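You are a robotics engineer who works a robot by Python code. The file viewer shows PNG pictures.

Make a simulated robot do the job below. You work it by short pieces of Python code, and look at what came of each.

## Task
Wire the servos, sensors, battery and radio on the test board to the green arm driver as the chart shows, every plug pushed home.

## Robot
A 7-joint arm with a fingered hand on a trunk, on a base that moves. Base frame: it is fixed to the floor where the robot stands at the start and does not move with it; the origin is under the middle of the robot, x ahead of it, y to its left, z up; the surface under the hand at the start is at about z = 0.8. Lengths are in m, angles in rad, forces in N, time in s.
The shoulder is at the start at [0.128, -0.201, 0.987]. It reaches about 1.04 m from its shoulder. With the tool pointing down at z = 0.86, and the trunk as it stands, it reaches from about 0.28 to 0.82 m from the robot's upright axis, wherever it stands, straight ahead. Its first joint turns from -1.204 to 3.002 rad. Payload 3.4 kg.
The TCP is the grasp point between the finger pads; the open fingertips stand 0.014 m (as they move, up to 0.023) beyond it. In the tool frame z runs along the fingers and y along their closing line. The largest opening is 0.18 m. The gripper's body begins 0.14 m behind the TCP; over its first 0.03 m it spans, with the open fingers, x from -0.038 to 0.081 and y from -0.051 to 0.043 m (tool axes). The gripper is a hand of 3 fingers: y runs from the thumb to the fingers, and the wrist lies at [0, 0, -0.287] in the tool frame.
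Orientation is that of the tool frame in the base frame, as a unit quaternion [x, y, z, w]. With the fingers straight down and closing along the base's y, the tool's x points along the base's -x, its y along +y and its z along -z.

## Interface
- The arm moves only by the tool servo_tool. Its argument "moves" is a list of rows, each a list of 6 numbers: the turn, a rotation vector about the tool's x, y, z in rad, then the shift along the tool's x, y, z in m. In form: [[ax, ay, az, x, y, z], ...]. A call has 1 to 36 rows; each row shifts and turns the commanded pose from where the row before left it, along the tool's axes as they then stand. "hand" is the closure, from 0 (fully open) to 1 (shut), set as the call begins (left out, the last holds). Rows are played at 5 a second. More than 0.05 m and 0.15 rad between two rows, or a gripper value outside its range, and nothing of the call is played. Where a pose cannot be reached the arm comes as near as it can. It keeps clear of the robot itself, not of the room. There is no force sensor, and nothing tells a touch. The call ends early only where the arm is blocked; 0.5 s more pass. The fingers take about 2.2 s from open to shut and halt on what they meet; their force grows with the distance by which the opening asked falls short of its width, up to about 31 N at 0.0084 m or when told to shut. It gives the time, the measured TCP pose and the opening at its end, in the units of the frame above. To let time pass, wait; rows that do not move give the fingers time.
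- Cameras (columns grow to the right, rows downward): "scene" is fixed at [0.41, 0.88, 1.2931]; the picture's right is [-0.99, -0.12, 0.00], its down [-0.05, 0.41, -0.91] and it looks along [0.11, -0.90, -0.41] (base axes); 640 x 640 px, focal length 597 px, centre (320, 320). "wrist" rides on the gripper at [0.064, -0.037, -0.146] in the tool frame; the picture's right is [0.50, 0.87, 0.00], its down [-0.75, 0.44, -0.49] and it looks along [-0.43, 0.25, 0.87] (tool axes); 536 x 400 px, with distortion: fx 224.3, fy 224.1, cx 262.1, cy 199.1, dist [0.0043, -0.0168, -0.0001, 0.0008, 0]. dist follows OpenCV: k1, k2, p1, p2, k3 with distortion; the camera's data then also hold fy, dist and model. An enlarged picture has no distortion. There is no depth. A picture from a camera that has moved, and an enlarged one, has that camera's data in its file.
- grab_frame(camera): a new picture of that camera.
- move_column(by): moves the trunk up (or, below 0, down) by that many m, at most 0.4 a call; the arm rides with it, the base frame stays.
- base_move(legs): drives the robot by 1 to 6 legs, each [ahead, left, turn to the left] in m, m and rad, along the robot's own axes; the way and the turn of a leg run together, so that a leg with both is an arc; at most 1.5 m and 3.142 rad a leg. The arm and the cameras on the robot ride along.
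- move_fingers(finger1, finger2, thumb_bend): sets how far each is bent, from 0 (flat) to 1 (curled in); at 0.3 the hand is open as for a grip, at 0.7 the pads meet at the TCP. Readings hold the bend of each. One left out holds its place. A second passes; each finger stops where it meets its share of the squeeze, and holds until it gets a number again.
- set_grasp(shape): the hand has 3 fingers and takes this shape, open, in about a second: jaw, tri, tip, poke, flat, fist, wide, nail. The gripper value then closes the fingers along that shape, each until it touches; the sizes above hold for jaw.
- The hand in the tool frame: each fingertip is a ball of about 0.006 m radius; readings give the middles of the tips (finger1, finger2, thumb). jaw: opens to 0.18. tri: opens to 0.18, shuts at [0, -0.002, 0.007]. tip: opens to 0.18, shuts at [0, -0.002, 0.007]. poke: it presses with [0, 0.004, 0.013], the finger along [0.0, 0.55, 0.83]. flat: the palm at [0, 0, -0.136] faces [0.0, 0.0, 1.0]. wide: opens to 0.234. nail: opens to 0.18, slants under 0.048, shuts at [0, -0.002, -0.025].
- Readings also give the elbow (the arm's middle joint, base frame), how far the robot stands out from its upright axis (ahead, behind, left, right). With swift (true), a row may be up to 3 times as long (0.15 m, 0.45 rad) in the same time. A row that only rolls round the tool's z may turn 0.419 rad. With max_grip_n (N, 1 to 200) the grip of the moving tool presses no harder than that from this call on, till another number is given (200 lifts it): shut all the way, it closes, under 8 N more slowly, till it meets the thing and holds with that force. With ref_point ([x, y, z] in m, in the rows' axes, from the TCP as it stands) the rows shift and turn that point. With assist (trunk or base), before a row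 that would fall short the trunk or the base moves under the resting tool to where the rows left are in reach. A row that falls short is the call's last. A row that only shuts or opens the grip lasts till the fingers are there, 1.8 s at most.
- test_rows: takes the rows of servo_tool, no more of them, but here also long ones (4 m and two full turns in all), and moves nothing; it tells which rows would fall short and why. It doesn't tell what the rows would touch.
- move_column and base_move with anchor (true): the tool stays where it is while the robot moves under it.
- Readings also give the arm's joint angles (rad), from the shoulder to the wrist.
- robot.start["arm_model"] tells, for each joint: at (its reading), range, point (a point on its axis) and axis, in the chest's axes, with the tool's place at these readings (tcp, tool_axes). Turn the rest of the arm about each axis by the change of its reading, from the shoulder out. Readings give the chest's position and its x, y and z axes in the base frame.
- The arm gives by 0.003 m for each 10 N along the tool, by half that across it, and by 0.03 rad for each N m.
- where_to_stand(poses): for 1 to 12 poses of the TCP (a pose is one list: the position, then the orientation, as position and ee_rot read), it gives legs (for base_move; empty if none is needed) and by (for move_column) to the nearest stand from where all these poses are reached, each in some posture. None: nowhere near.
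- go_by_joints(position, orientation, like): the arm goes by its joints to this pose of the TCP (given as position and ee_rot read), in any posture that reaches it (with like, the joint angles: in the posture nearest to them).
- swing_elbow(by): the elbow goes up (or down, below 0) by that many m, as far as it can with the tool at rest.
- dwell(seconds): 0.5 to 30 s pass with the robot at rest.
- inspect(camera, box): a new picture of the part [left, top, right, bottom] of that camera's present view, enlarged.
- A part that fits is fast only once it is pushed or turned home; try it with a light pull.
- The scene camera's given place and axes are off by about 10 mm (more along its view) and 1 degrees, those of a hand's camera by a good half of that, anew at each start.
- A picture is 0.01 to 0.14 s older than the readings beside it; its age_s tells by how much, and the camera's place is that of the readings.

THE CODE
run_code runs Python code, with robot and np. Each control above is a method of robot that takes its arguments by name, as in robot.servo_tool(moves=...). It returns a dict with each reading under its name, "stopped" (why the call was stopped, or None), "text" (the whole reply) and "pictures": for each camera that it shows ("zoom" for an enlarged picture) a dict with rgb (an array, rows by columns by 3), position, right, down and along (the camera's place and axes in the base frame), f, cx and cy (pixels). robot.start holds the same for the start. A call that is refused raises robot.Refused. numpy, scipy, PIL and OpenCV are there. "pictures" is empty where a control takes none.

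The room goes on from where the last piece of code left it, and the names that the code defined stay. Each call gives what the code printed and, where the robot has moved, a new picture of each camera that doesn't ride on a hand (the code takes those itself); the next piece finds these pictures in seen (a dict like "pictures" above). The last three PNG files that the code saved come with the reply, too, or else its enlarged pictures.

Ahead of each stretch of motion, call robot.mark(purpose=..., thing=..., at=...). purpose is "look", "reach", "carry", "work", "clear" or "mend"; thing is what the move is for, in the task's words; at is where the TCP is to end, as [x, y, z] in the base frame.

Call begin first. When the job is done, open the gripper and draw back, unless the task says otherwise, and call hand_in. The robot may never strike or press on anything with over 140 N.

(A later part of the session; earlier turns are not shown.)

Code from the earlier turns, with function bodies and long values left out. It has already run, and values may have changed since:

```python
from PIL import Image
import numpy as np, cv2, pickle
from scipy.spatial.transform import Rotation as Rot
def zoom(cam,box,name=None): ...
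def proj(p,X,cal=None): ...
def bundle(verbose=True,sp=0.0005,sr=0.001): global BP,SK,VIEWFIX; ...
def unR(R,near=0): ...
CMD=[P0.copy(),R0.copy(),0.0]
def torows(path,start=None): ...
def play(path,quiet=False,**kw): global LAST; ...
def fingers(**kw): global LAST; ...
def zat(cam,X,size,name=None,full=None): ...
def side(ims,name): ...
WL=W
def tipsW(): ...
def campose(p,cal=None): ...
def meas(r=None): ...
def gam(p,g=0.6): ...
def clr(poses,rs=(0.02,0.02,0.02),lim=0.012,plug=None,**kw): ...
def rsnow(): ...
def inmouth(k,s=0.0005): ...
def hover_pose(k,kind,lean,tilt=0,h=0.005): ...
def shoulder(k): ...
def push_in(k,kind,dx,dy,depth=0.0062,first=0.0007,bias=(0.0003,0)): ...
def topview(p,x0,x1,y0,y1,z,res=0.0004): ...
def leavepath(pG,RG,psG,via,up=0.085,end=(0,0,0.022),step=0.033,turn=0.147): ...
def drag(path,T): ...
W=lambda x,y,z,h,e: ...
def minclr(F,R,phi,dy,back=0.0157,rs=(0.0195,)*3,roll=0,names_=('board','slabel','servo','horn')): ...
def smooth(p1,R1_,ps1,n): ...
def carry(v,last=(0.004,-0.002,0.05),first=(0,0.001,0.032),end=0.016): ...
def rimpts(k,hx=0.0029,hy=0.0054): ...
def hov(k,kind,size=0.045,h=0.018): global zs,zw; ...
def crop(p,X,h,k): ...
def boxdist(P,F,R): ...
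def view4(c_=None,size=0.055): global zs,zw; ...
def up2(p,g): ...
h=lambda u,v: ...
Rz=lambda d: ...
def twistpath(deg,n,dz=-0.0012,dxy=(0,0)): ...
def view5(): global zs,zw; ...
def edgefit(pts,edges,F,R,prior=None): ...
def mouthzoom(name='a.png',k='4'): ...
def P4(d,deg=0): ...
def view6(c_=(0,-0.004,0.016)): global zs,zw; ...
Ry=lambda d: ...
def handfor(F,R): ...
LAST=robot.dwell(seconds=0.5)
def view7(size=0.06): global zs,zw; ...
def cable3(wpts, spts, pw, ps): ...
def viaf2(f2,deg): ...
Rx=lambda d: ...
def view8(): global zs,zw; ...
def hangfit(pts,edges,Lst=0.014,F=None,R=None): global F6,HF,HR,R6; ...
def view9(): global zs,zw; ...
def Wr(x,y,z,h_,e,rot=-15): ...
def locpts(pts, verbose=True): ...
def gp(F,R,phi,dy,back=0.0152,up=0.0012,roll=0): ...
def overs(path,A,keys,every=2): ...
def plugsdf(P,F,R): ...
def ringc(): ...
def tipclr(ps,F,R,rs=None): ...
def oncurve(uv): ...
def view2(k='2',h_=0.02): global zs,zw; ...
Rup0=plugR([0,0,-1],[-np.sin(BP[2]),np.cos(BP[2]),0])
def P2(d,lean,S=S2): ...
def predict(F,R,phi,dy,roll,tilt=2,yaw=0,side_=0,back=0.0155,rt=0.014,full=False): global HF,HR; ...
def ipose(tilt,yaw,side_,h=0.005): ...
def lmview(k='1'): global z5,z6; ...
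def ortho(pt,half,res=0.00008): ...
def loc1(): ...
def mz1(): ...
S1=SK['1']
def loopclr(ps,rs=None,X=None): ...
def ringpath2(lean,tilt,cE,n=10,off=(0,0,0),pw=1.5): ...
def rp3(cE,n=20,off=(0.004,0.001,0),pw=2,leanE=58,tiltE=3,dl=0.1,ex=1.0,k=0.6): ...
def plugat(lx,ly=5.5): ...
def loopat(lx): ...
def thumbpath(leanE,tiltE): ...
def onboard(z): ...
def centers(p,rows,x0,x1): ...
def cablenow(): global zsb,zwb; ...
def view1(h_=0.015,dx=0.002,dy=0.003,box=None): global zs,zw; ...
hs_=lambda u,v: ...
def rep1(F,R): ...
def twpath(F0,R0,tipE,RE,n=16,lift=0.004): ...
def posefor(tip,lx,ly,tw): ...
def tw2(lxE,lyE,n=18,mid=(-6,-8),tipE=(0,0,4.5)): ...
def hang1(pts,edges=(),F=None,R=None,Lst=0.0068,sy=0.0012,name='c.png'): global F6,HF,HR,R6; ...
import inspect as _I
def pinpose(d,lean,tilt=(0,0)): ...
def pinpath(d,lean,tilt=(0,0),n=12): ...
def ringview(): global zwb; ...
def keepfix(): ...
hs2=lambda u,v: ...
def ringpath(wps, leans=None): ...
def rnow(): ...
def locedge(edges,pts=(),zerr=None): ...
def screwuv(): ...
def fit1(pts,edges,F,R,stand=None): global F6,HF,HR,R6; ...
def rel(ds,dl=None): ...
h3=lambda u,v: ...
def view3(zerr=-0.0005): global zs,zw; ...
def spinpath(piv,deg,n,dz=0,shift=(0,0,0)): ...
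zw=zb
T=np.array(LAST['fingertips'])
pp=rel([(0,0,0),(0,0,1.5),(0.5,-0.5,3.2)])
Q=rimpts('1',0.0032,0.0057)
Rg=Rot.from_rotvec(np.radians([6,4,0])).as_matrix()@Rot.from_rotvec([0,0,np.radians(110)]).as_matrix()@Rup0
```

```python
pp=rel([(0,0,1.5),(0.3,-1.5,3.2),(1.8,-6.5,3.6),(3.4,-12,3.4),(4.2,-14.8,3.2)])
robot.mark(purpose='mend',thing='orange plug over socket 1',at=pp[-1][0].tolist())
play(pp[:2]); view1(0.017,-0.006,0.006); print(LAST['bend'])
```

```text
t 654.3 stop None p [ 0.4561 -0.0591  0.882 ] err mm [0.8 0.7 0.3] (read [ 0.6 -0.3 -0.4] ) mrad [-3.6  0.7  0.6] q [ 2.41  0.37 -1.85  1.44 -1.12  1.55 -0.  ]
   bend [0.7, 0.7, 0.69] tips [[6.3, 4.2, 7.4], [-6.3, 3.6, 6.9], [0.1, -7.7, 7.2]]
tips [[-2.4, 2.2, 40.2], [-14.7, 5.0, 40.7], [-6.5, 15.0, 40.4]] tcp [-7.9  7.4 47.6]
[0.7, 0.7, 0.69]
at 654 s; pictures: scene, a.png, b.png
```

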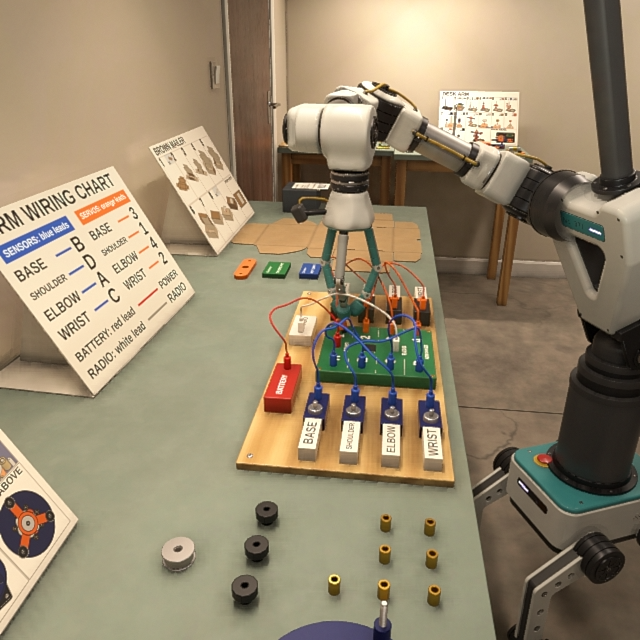

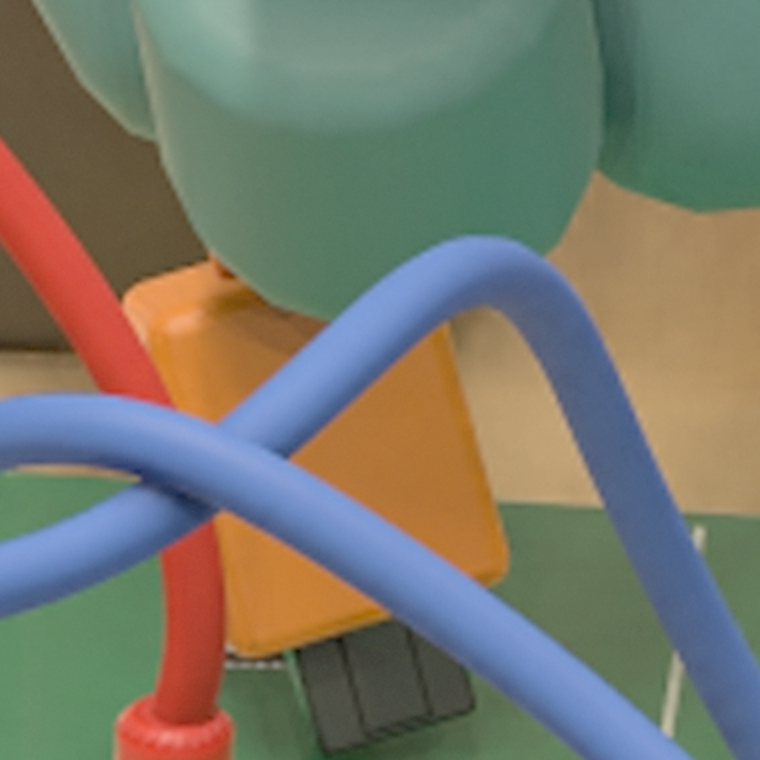

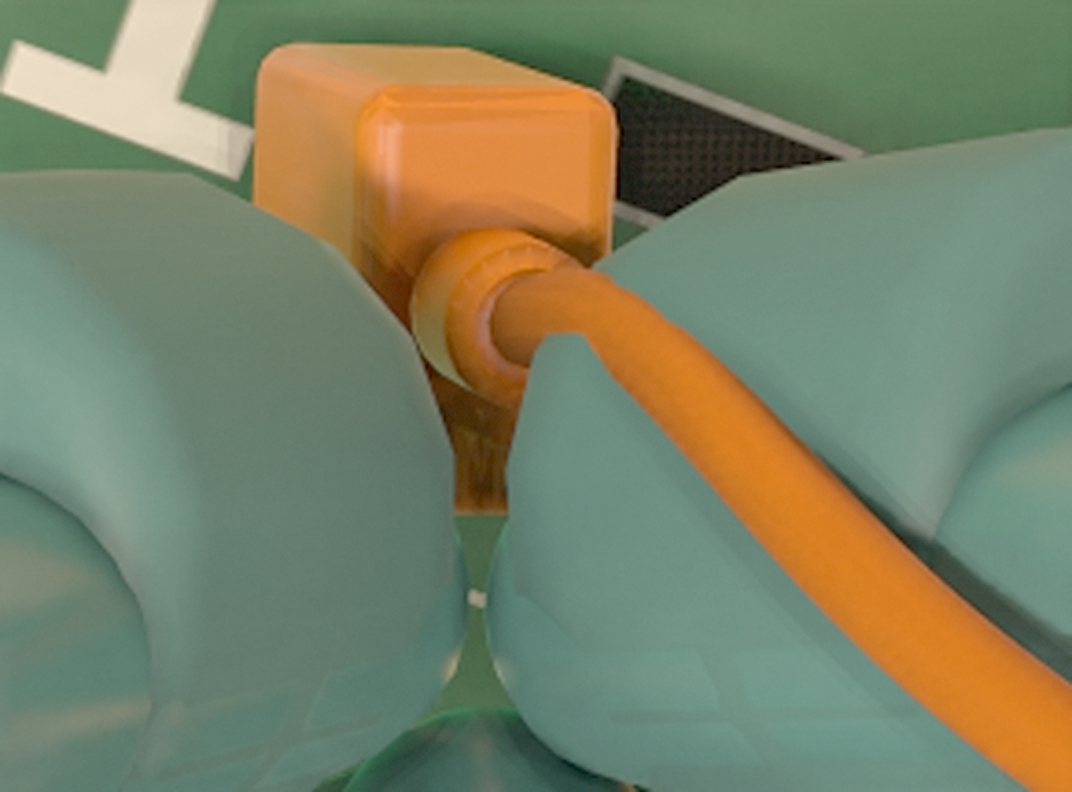

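```python
Q=rimpts('1',0.0032,0.0057)
locedge([(zw,Q[1],Q[2],h(850,147))],[(zw,Q[1],h(615,57)),screwuv()],zerr=-0.0007); rnow(); print(np.round((tipsW()-S1)*1e3,1))
Rg=Rot.from_rotvec(np.radians([13,18,0])).as_matrix()@Rot.from_rotvec([0,0,np.radians(110)]).as_matrix()@Rup0
fit1([('s','ft1',hs_(238,654)),('s','ft2',hs_(505,572)),('s','nt1',hs_(330,755)),('s','nt2',hs_(473,708)),('s','rt1',hs_(158,330)),('s','rb1',hs_(127,296)),('w','ft1',h(268,50)),('w','rt1',h(368,95)),('w','rb1',h(608,98)),('w',[0,0,-0.026],h(532,320))],
     [('w','rt2','rb2',h(480,512)),('s','rt2','ft2',hs_(446,335)),('w','ft1','ft2',h(256,190))],S1+[-0.005,0.012,0.0075],Rg,stand=0)
zs2=zat('scene',S1+[0,-0.02,0.07],0.2); Image.fromarray(gam(zs2,0.7)['rgb']).save('c.png')
Image.fromarray(cv2.resize(gam(WL,0.7)['rgb'],None,fx=2,fy=2,interpolation=cv2.INTER_CUBIC)).save('b.png')
```

```text
screw px [266. 187.] [263. 192.] [5.8 6.2]
fix [-0.1 -0.1  1.  -0.  -0.3  0.7] [ 0.07 -0.03 -0.06  0.01  0.13  0.05] true err [ 0.3  0.6 -0.6]
ringc [-8.1  7.5 39.6]
[[ -2.9   2.1  39.4]
 [-15.2   4.9  39.9]
 [ -6.9  14.9  39.5]]
res [ 0.1 -0.   0.2 -0.2 -0.   0.6  0.4  0.5 -0.6 -0.7 -0.6 -0.5 -0.1  0.1  0.3 -0.  -0.5 -0.1 -0.3  0.3  0.1 -0.1  0.3 -0. ]
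front [-5.2 13.7  8.3] tongue [-7.3 14.8  1.2] top leans [16.8 -8.4] twist 109.9 boot [ 2.4  9.9 32.9]
  corners [[-2.7, 14.3, -0.3], [-3.7, 18.1, 0.6], [-11.0, 11.6, 1.8], [-12.0, 15.3, 2.7]]
tips in plug [[8.8, -4.6, -31.8], [19.4, 1.3, -28.3], [8.6, 8.5, -28.9]] ringc in plug [ 12.    1.9 -29.7]
at 654 s; pictures: a.png, c.png, b.png
```

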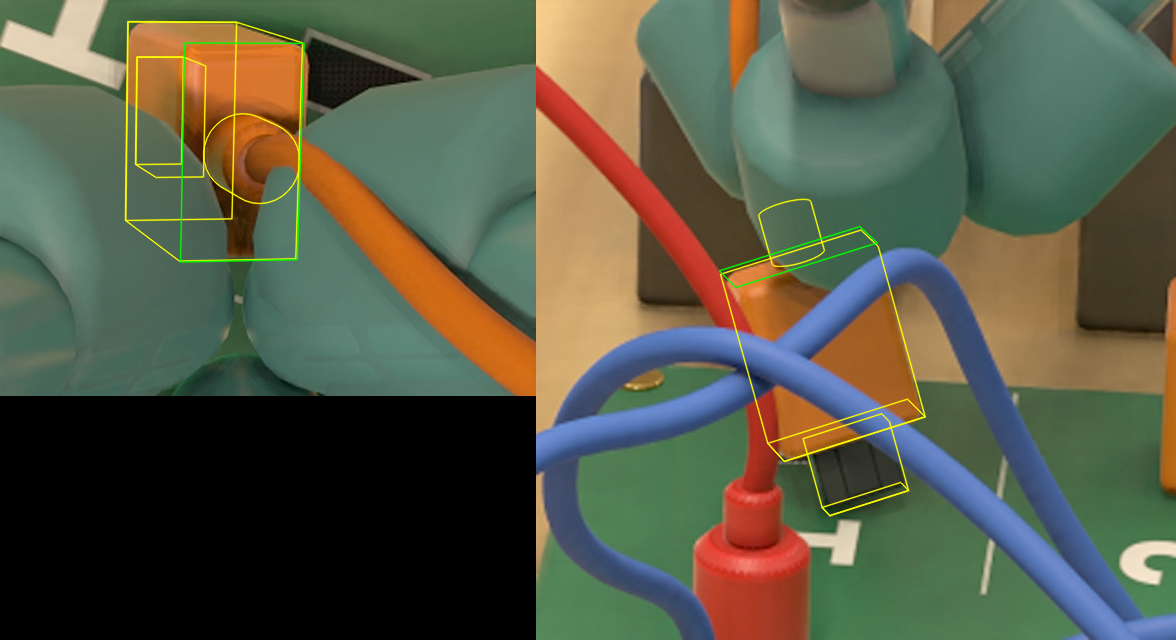

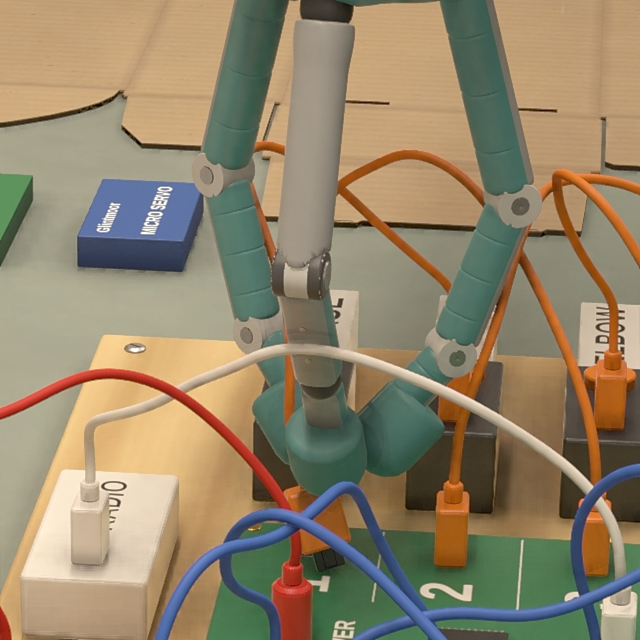

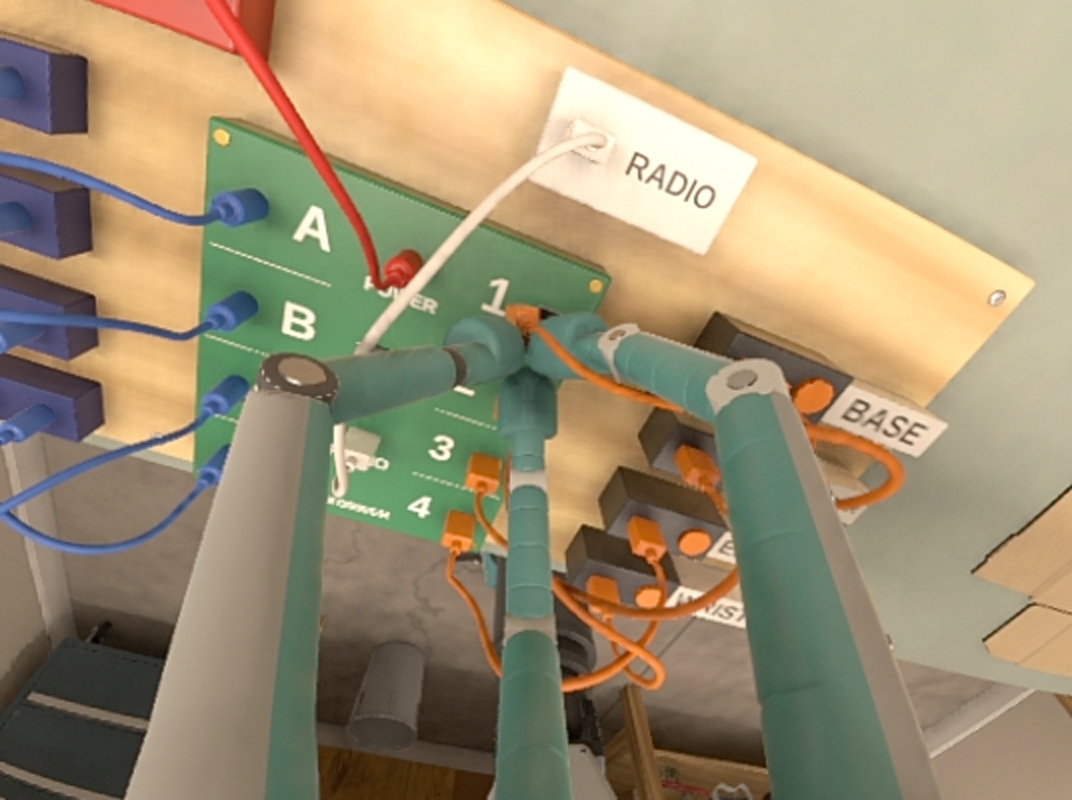

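```python
pp=spinpath((-2.9,2.1,0),-60,11)
for j in range(len(pp)): pp[j]=(pp[j][0]+np.array([0.001,0.001,0.002])*min(1,(j+1)/8),pp[j][1],pp[j][2])
rows=np.array(torows(pp)); print(np.linalg.norm(rows[:,:3],axis=1).max(),robot.test_rows(moves=rows.tolist())['text'].split('\nfingertips')[0],clr(pp,rs=(0.008,0.008,0.017)))
assert np.linalg.norm(rows[:,:3],axis=1).max()<0.149
robot.mark(purpose='mend',thing='orange lead above its plug at socket 1',at=pp[-1][0].tolist())
fingers(thumb_bend=0.655); play(pp); view1(0.017,-0.004,0.008); ringview()
```

```text
0.14215520352174715 every row is in reach {'lead white': (-6.3, 'f2.1', 10), 'lead o1': (5.9, 'f1.1', 0), 'lead o3': (8.1, 'f1.1', 0), 'lead o4': (2.5, 'f1.1', 0), 'lead red': (10.6, 'f2.1', 3)}
t 655.4 stop None p [ 0.4545 -0.0598  0.8815] err mm [-0.8 -0.  -0.2] (read [-0.2 -0.4 -0.1] ) mrad [-3.5 -1.4 -0.8] q [ 2.41  0.37 -1.85  1.44 -1.12  1.55 -0.  ]
   bend [0.7, 0.7, 0.65] tips [[6.3, 4.2, 7.4], [-6.3, 3.6, 6.9], [0.0, -16.8, 6.4]]
t 658.1 stop None p [ 0.4642 -0.0558  0.8832] err mm [ 0.6  0.9 -0.5] (read [ 0.7  0.7 -1.2] ) mrad [-0.5 -2.6  3.3] q [ 2.5   0.34 -2.    1.42 -1.    1.47  0.97]
   bend [0.7, 0.7, 0.65] tips [[6.3, 4.2, 7.4], [-6.3, 3.6, 6.9], [0.3, -18.2, 6.5]]
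tips [[-1.5, 3.4, 41.4], [-5.3, 15.4, 41.9], [17.4, 16.7, 42.4]] tcp [ 0.2 10.7 48.8]
at 658 s; pictures: scene, a.png, b.png, c.png
```

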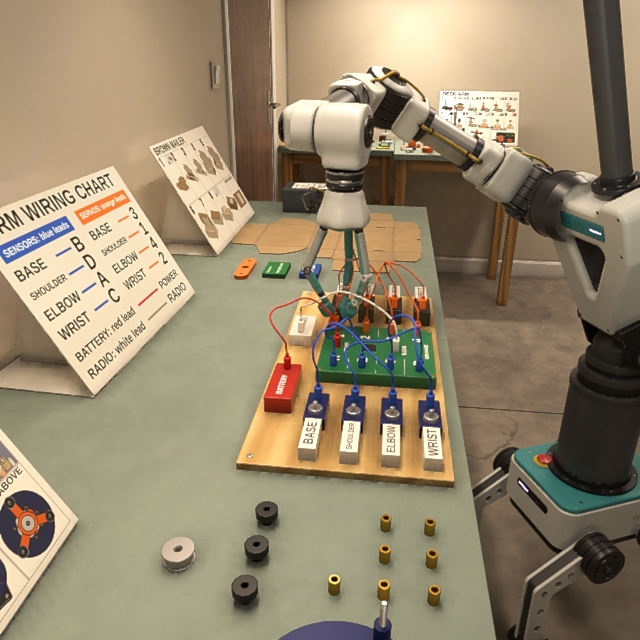

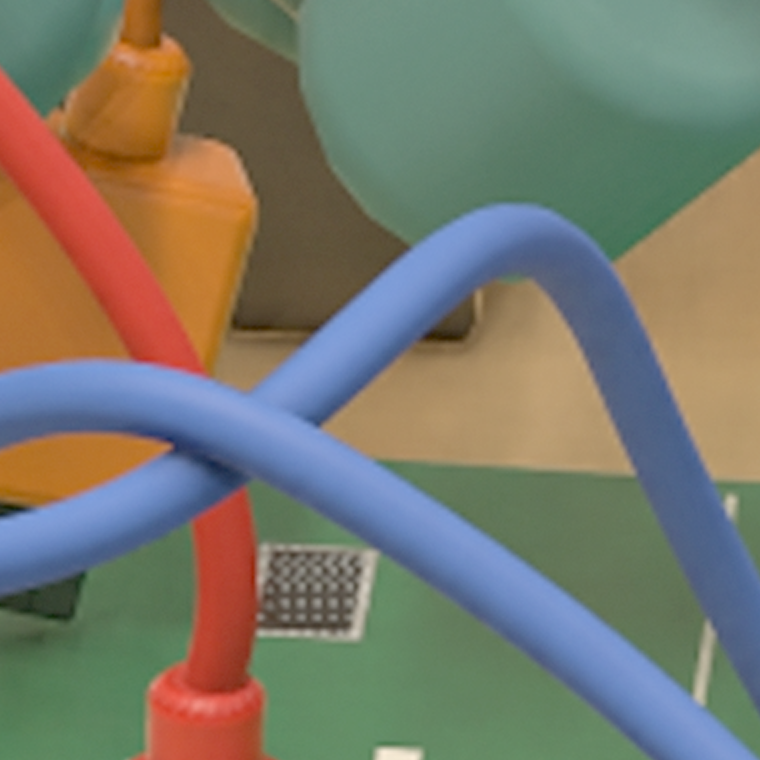

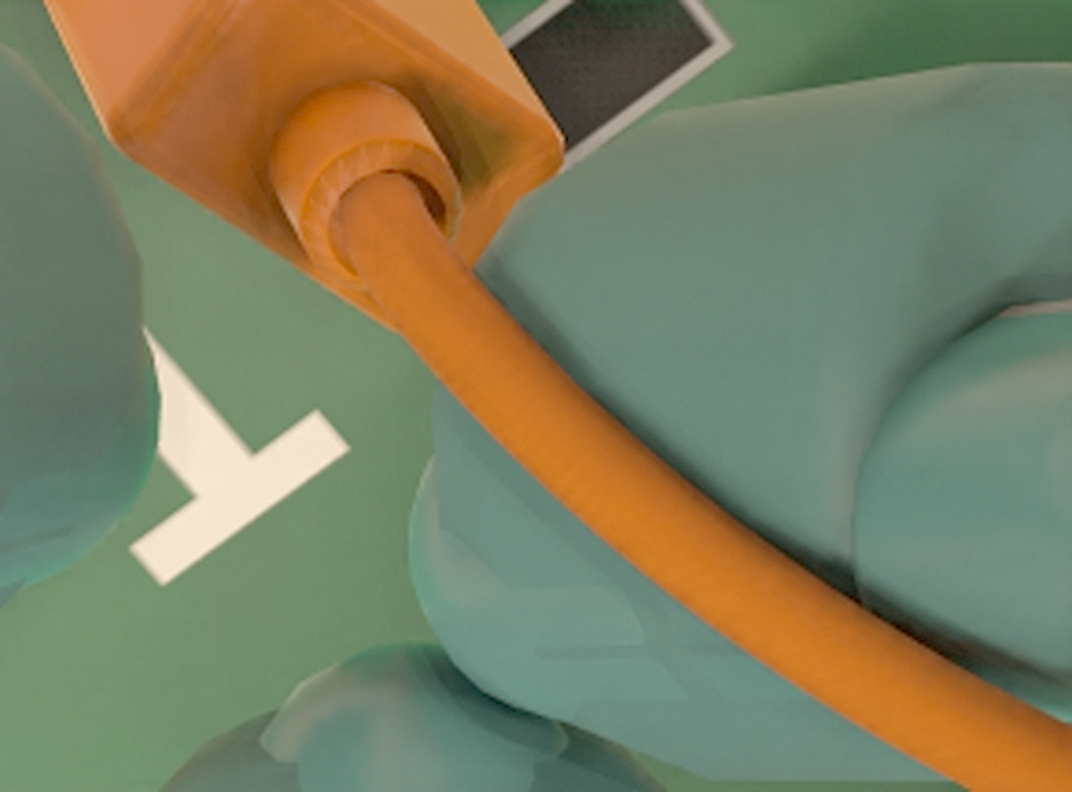

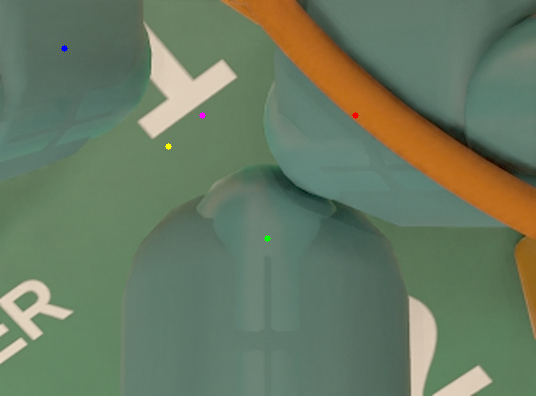

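```python
Q=rimpts('1',0.0032,0.0057); print(np.round(proj(zw,Q)*2))
locedge([],[(zw,Q[3],h(735,44))],zerr=-0.0007); print(np.round((tipsW()-S1)*1e3,1))
zs=zat('scene',S1+[0.013,0.006,0.02],0.02); Image.fromarray(up2(zs,0.55)[160:1120,160:1120]).save('a.png')
zw=zat('wrist',S1+[0.013,0.006,0.02],0.05,full=WL); Image.fromarray(up2(zw,0.55)).save('b.png')
zs2=zat('scene',S1+[0,-0.02,0.07],0.2); side([gam(zs2,0.7)['rgb'],cv2.resize(gam(WL,0.7)['rgb'],None,fx=1.6,fy=1.6,interpolation=cv2.INTER_CUBIC)],'c.png')
```

```text
[[545. 200.]
 [454.  88.]
 [668. -75.]
 [758.  41.]]
fix [ 0.8 -0.1  0.1  0.1  1.   0.2] [ 0.02 -0.    0.01] true err [ 0.   0.1 -0.7]
[[-2.1  2.6 41.3]
 [-5.9 14.6 41.7]
 [16.9 16.  42.2]]
at 658 s; pictures: a.png, b.png, c.png
```

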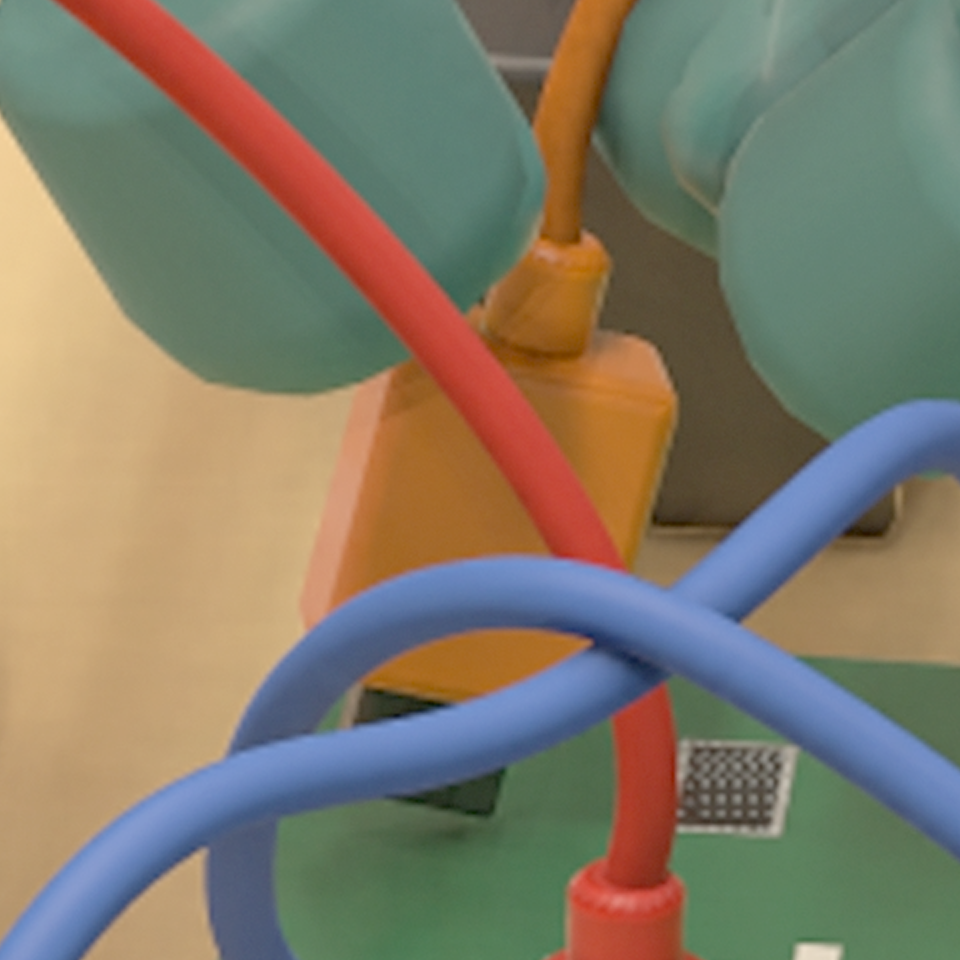

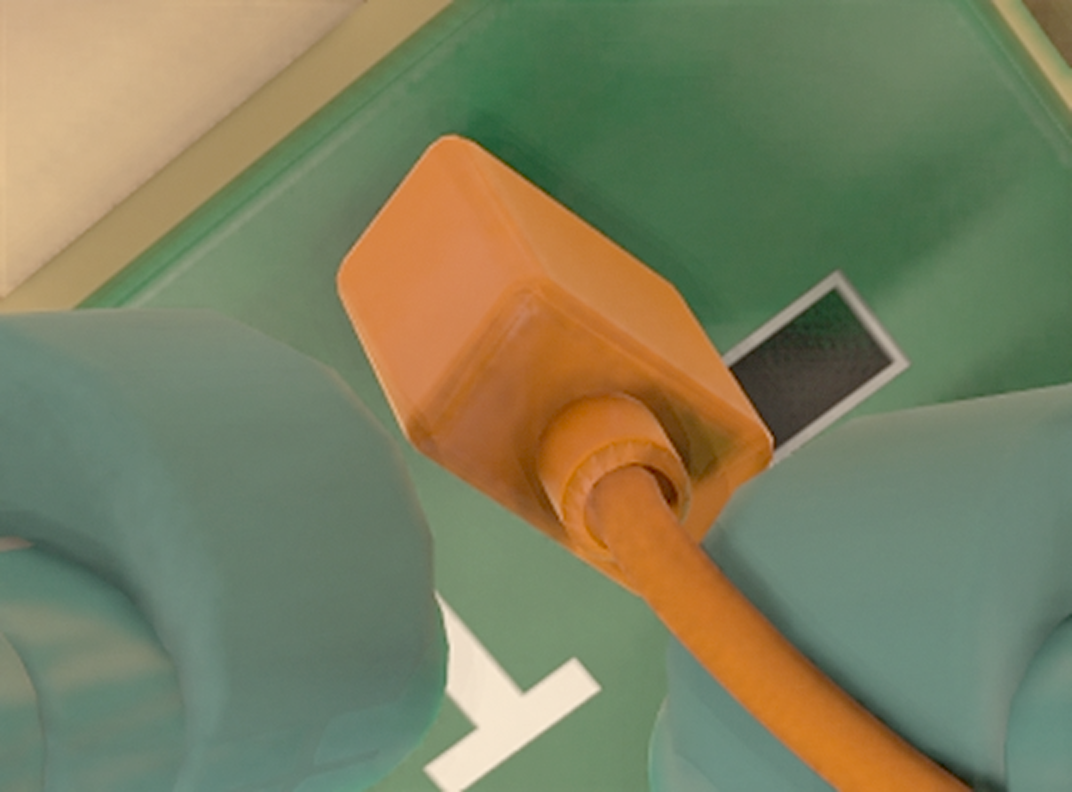

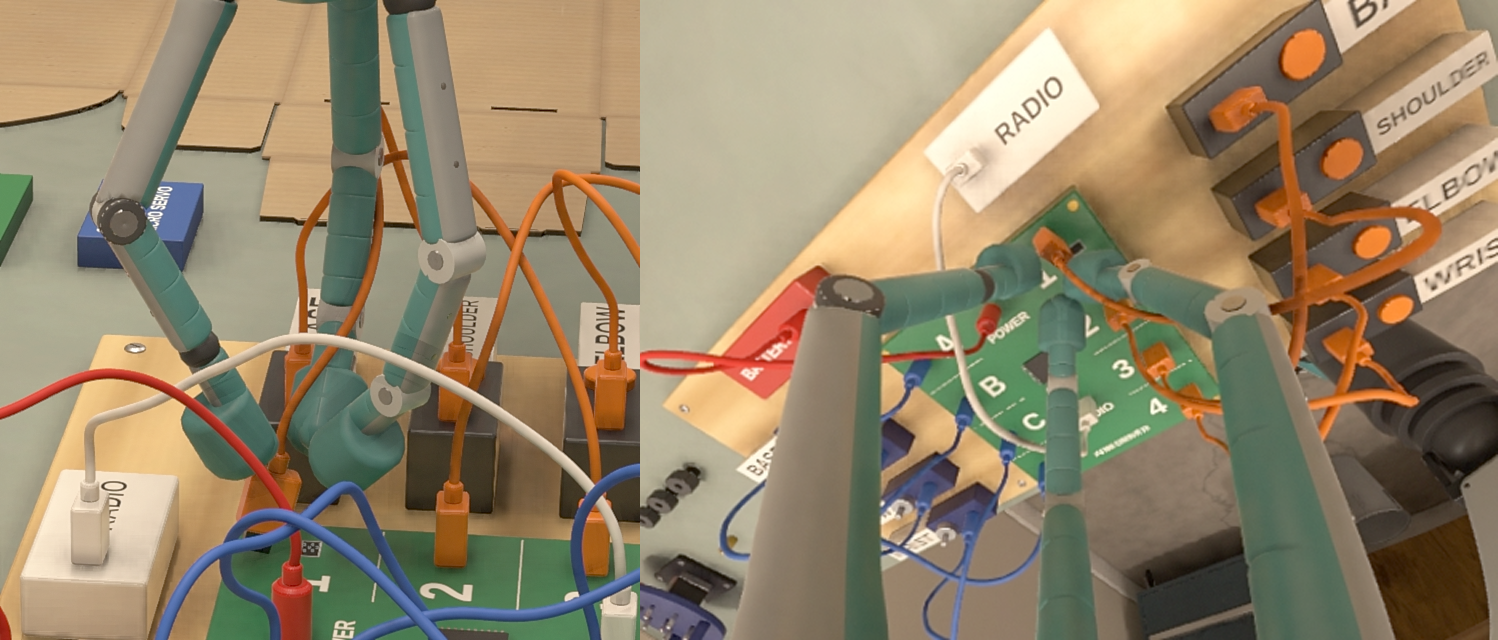

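```python
Q=rimpts('1',0.0032,0.0057)
locedge([],[(zw,Q[3],h(910,362)),(zw,Q[2],h(838,269)),screwuv()],zerr=-0.0007); print(np.round((tipsW()-S1)*1e3,1))
Rg=Rot.from_rotvec(np.radians([0,-12,0])).as_matrix()@Rot.from_rotvec([0,0,np.radians(110)]).as_matrix()@Rup0
fit1([('s','rt2',h3(672,404)),('s','rb2',h3(650,345)),('s','nt2',h3(491,813)),('s','fb1',h3(305,612)),('s',[0,0,-0.026],h3(563,248)),('w','ft1',h(341,278)),('w','fb1',h(452,139)),('w','rt1',h(418,443)),('w','rb1',h(533,290)),('w','rb2',h(770,445)),('w','fb2',h(668,287)),('w',[0,0,-0.026],h(626,505))],
     [('s','ft1','ft2',h3(420,693)),('s','rt2','ft2',h3(638,560)),('w','rt1','rt2',h(620,582))],S1+[0.016,0.005,0.009],Rg)
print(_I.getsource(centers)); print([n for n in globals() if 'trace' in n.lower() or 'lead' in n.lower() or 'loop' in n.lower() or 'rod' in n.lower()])
print(np.round((SK['sSH']-S1)*1e3,1))
```

```text
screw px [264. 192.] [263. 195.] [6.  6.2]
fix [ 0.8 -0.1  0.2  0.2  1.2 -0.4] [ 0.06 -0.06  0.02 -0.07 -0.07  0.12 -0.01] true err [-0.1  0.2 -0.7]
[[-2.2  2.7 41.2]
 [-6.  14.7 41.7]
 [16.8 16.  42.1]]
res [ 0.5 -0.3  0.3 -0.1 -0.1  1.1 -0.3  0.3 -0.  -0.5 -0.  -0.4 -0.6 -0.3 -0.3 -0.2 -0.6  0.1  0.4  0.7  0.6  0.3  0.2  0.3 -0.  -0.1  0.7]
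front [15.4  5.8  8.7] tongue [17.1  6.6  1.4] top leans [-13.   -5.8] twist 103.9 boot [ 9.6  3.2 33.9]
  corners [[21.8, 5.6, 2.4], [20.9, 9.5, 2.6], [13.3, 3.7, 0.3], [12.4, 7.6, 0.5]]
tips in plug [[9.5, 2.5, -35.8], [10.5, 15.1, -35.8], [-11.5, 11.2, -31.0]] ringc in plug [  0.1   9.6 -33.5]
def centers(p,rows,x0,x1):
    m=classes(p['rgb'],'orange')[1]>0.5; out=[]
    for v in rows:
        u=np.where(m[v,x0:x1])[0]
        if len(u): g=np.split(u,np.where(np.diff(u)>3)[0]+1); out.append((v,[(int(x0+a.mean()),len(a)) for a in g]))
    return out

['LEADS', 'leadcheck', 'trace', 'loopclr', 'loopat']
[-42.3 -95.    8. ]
at 658 s; pictures: a.png
```

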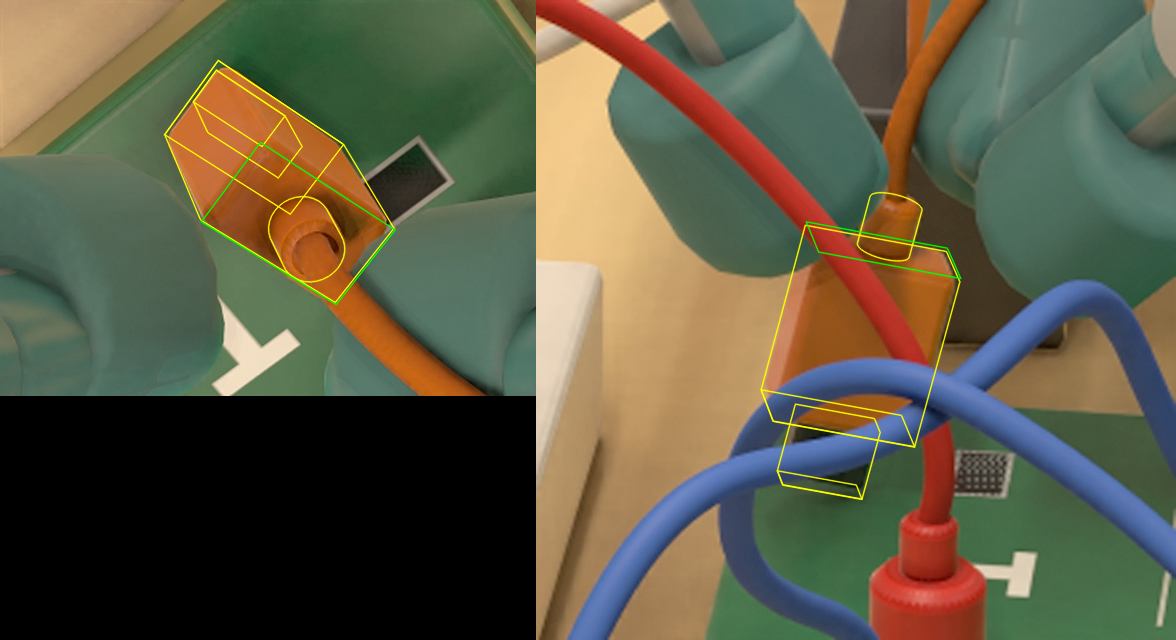

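```python
def tiltpath(piv,rv,n,shift=(0,0,0)):
    P,Rt=meas(); c=CMD[0]+(S1+np.array(piv)*1e-3-P); out=[]; ps=CMD[2]
    for t in np.arange(1,n+1)/n:
        s=t-0.5*np.sin(2*np.pi*t)/(2*np.pi); D=Rot.from_rotvec(np.radians(rv)*s).as_matrix(); R=D@CMD[1]; ps=unR(R,ps)[1]
        out.append((c+D@(CMD[0]-c)+np.array(shift)*1e-3*s,R,ps))
    return out
def chk(pp,rs=None):
    rows=np.array(torows(pp)); m=np.linalg.norm(rows[:,:3],axis=1).max(); t=robot.test_rows(moves=rows.tolist())['text'].split('\nfingertips')[0]
    print(round(m,3),t,clr(pp,rs=rs or rsnow())); assert m<0.149 and t.startswith('every row')
def view4(c=(10,3,20),zerr=-0.0007,scr=True):
    global zw,zs
    if scr: locedge([],[screwuv()],zerr=zerr)
    c_=S1+np.array(c)*1e-3; zs=zat('scene',c_,0.02); Image.fromarray(up2(zs,0.55)[160:1120,160:1120]).save('a.png')
    zw=zat('wrist',c_+[0,0,0.006],0.05,full=WL); im=up2(zw,0.55).copy()
    for X,cc in zip(tipsW(),[(255,0,0),(0,255,0),(0,0,255)]):
        u,v=proj(zw,X)*2; cv2.circle(im,(int(u),int(v)),5,cc,-1); cv2.circle(im,(int(u),int(v)),int(0.0062/np.linalg.norm(X-campose(zw)[0])*zw['f']*2),cc,1)
    Image.fromarray(im).save('b.png'); print('tips',np.round((tipsW()-S1)*1e3,1).tolist())
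    zs2=zat('scene',S1+[0,-0.02,0.07],0.2); side([gam(zs2,0.7)['rgb'],cv2.resize(gam(WL,0.7)['rgb'],None,fx=1.6,fy=1.6,interpolation=cv2.INTER_CUBIC)],'c.png')
pp=tiltpath((-4,-14,86),(-16,0,0),5,shift=(0,1,4.5)); chk(pp)
robot.mark(purpose='mend',thing='orange lead above its plug at socket 1',at=pp[-1][0].tolist())
play(pp); view4((10,0,20),scr=False)
```

```text
0.082 every row is in reach {'lead white': (-7.6, 'f2.1', 4), 'lead o1': (9.0, 'f0.2', 0)}
t 660.2 stop None p [ 0.4638 -0.0664  0.8817] err mm [ 0.2  0.6 -1.4] (read [ 1.5  1.  -0.9] ) mrad [-2.4 -1.1 -2. ] q [ 2.49  0.14 -2.07  1.22 -0.99  1.71  0.93]
   bend [0.7, 0.7, 0.65] tips [[6.2, 3.5, 7.4], [-6.3, 3.6, 6.9], [0.3, -18.2, 6.5]]
tips [[-1.3, -8.6, 42.1], [-5.7, 2.8, 39.3], [17.1, 4.0, 39.4]]
at 660 s; pictures: scene, a.png, b.png, c.png
```

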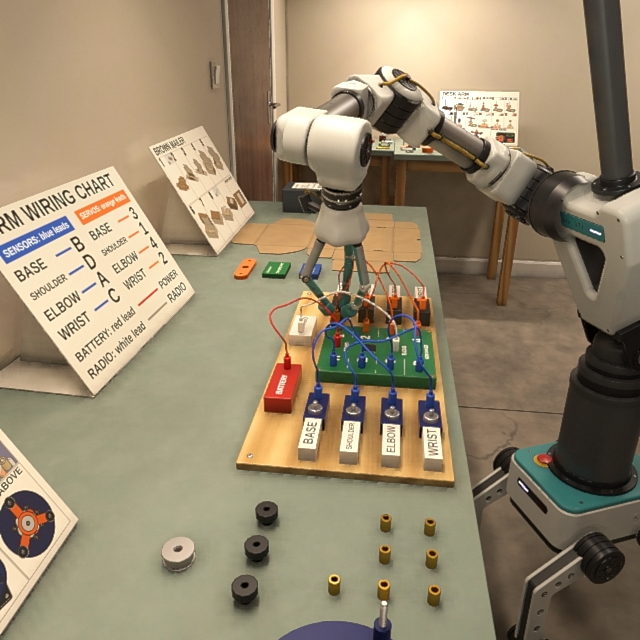

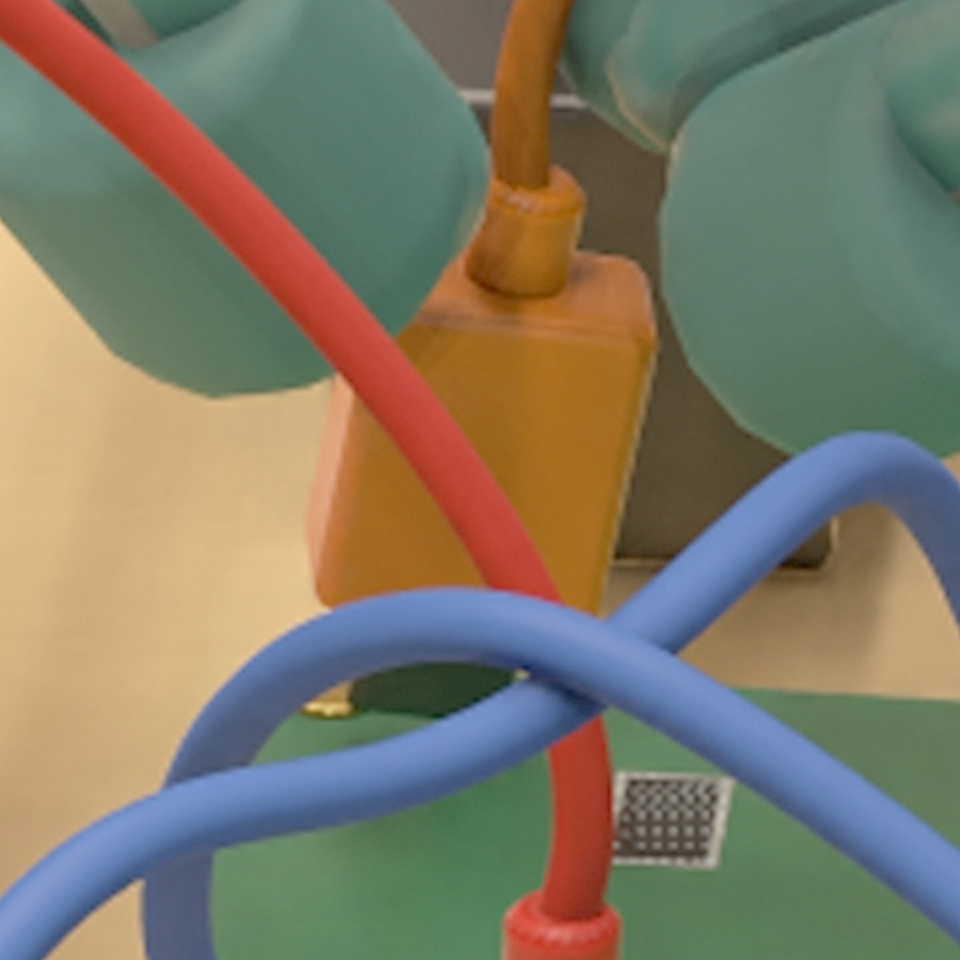

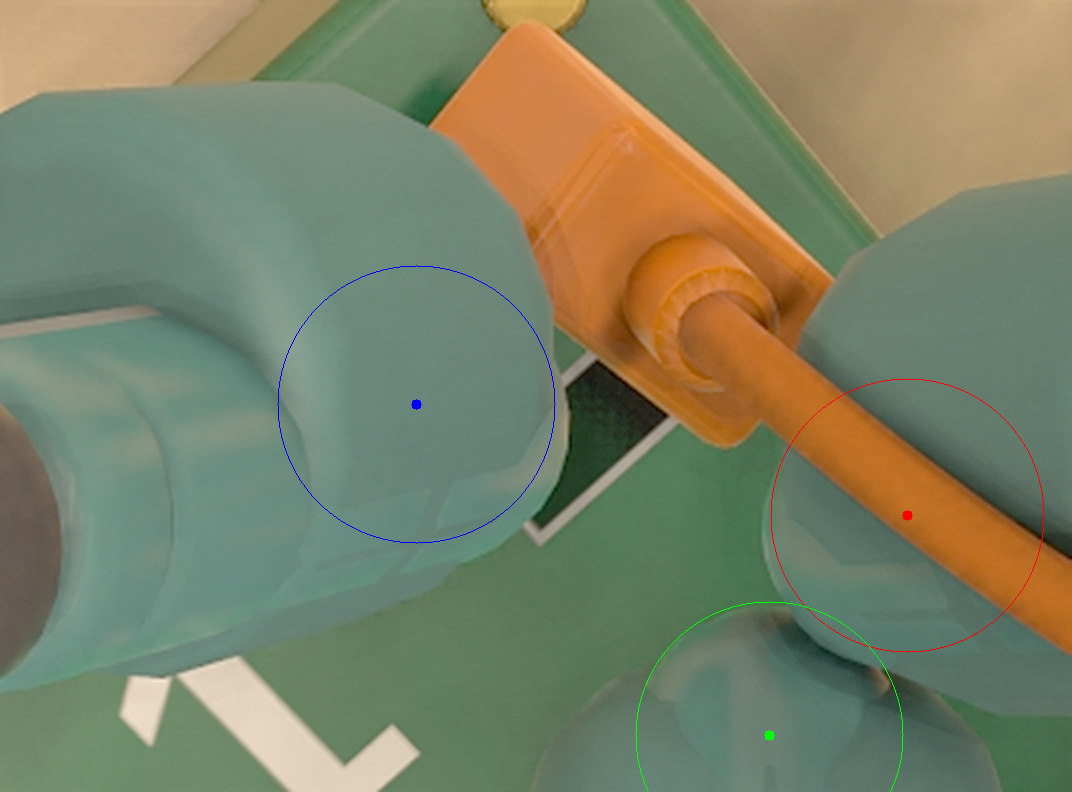

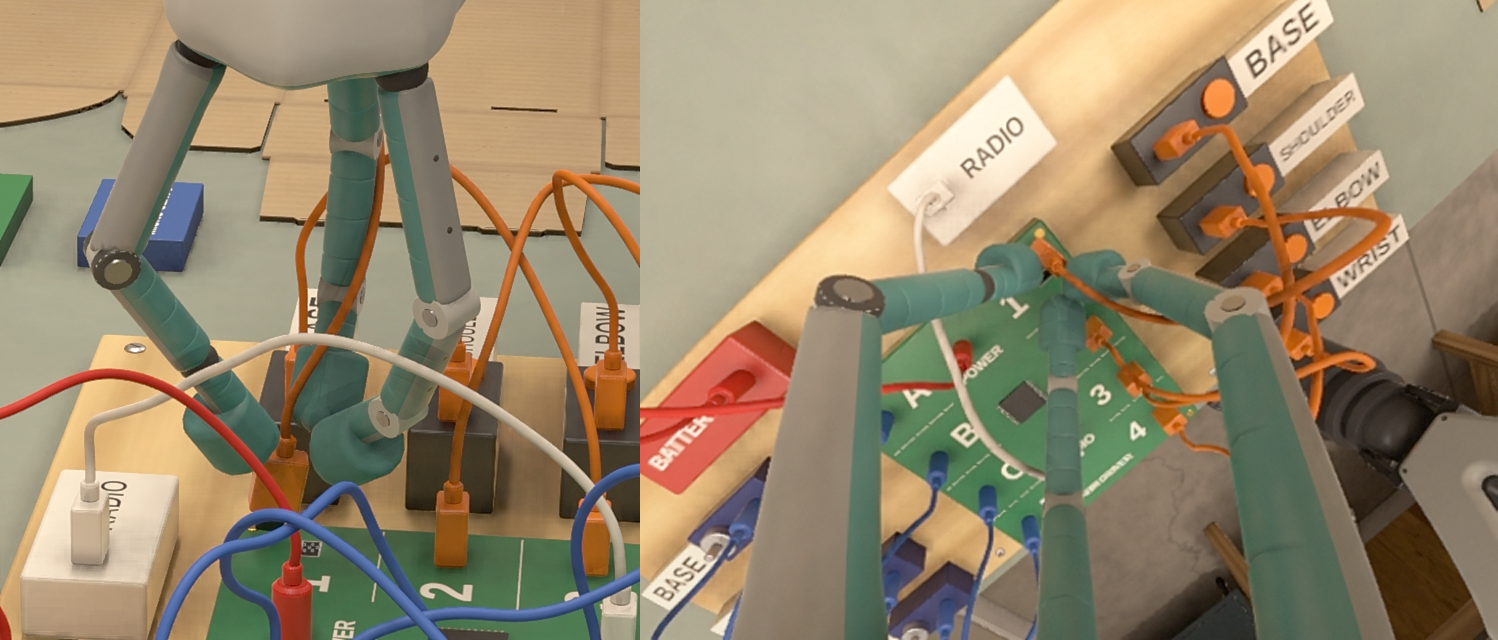

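```python
Q=rimpts('1',0.0032,0.0057); print(np.round(proj(zw,Q)*2))
locedge([(zw,Q[1],Q[2],h(590,354))],[(zw,Q[0],h(539,546))],zerr=-0.0007); print(np.round((tipsW()-S1)*1e3,1))
Rg=Rot.from_rotvec(np.radians([0,-9,0])).as_matrix()@Rot.from_rotvec([0,0,np.radians(104)]).as_matrix()@Rup0
fit1([('s','rt2',h3(652,335)),('s','rb2',h3(638,263)),('s','ft1',h3(325,600)),('s','fb1',h3(310,525)),('s',[0,0,-0.026],h3(528,188)),('w','fb1',h(527,22)),('w','rt2',h(728,443)),('w','rb1',h(625,128)),('w',[0,0,-0.026],h(714,328))],
     [('s','nt1','nt2',h3(400,710)),('s','rt2','ft2',h3(600,590)),('w','rt1','rt2',h(570,338)),('w','ft1','fb1',h(440,115)),('w','fb1','fb2',h(800,250))],S1+[0.013,-0.005,0.010],Rg)
zs2=zat('scene',S1+[-0.005,-0.03,0.085],0.13); Image.fromarray(up2(zs2,0.7)).save('b.png')
zw2=zoom('wrist',[230,130,530,355]); Image.fromarray(up2(zw2,0.7)).save('c.png')
```

```text
[[541. 542.]
 [466. 459.]
 [621. 320.]
 [695. 405.]]
fix [ 0.1 -0.1 -0.7  0.3  0.1 -0.2] [ 0.08  0.05  0.05 -0.03] true err [ 0.5  0.3 -0.8]
[[-1.  -8.9 42.7]
 [-5.4  2.5 39.9]
 [17.4  3.8 40. ]]
res [-0.1 -0.1  0.2 -0.2 -0.5  0.2 -0.   0.2 -0.  -0.5  0.1 -0.3  0.2  0.4 -0.3  0.  -0.1  0.6 -0.7 -0.   0.8 -0.2  0. ]
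front [12.9 -9.7  8.9] tongue [ 14.  -10.3   1.5] top leans [-9.  4.] twist 99.3 boot [ 8.8 -7.9 34.5]
  corners [[18.7, -11.6, 2.3], [18.2, -7.7, 2.0], [9.9, -12.8, 1.0], [9.4, -8.9, 0.7]]
tips in plug [[8.6, -0.5, -35.5], [11.7, 11.5, -34.3], [-10.8, 10.0, -30.9]] ringc in plug [  0.6   7.8 -32.9]
at 660 s; pictures: a.png, b.png, c.png
```

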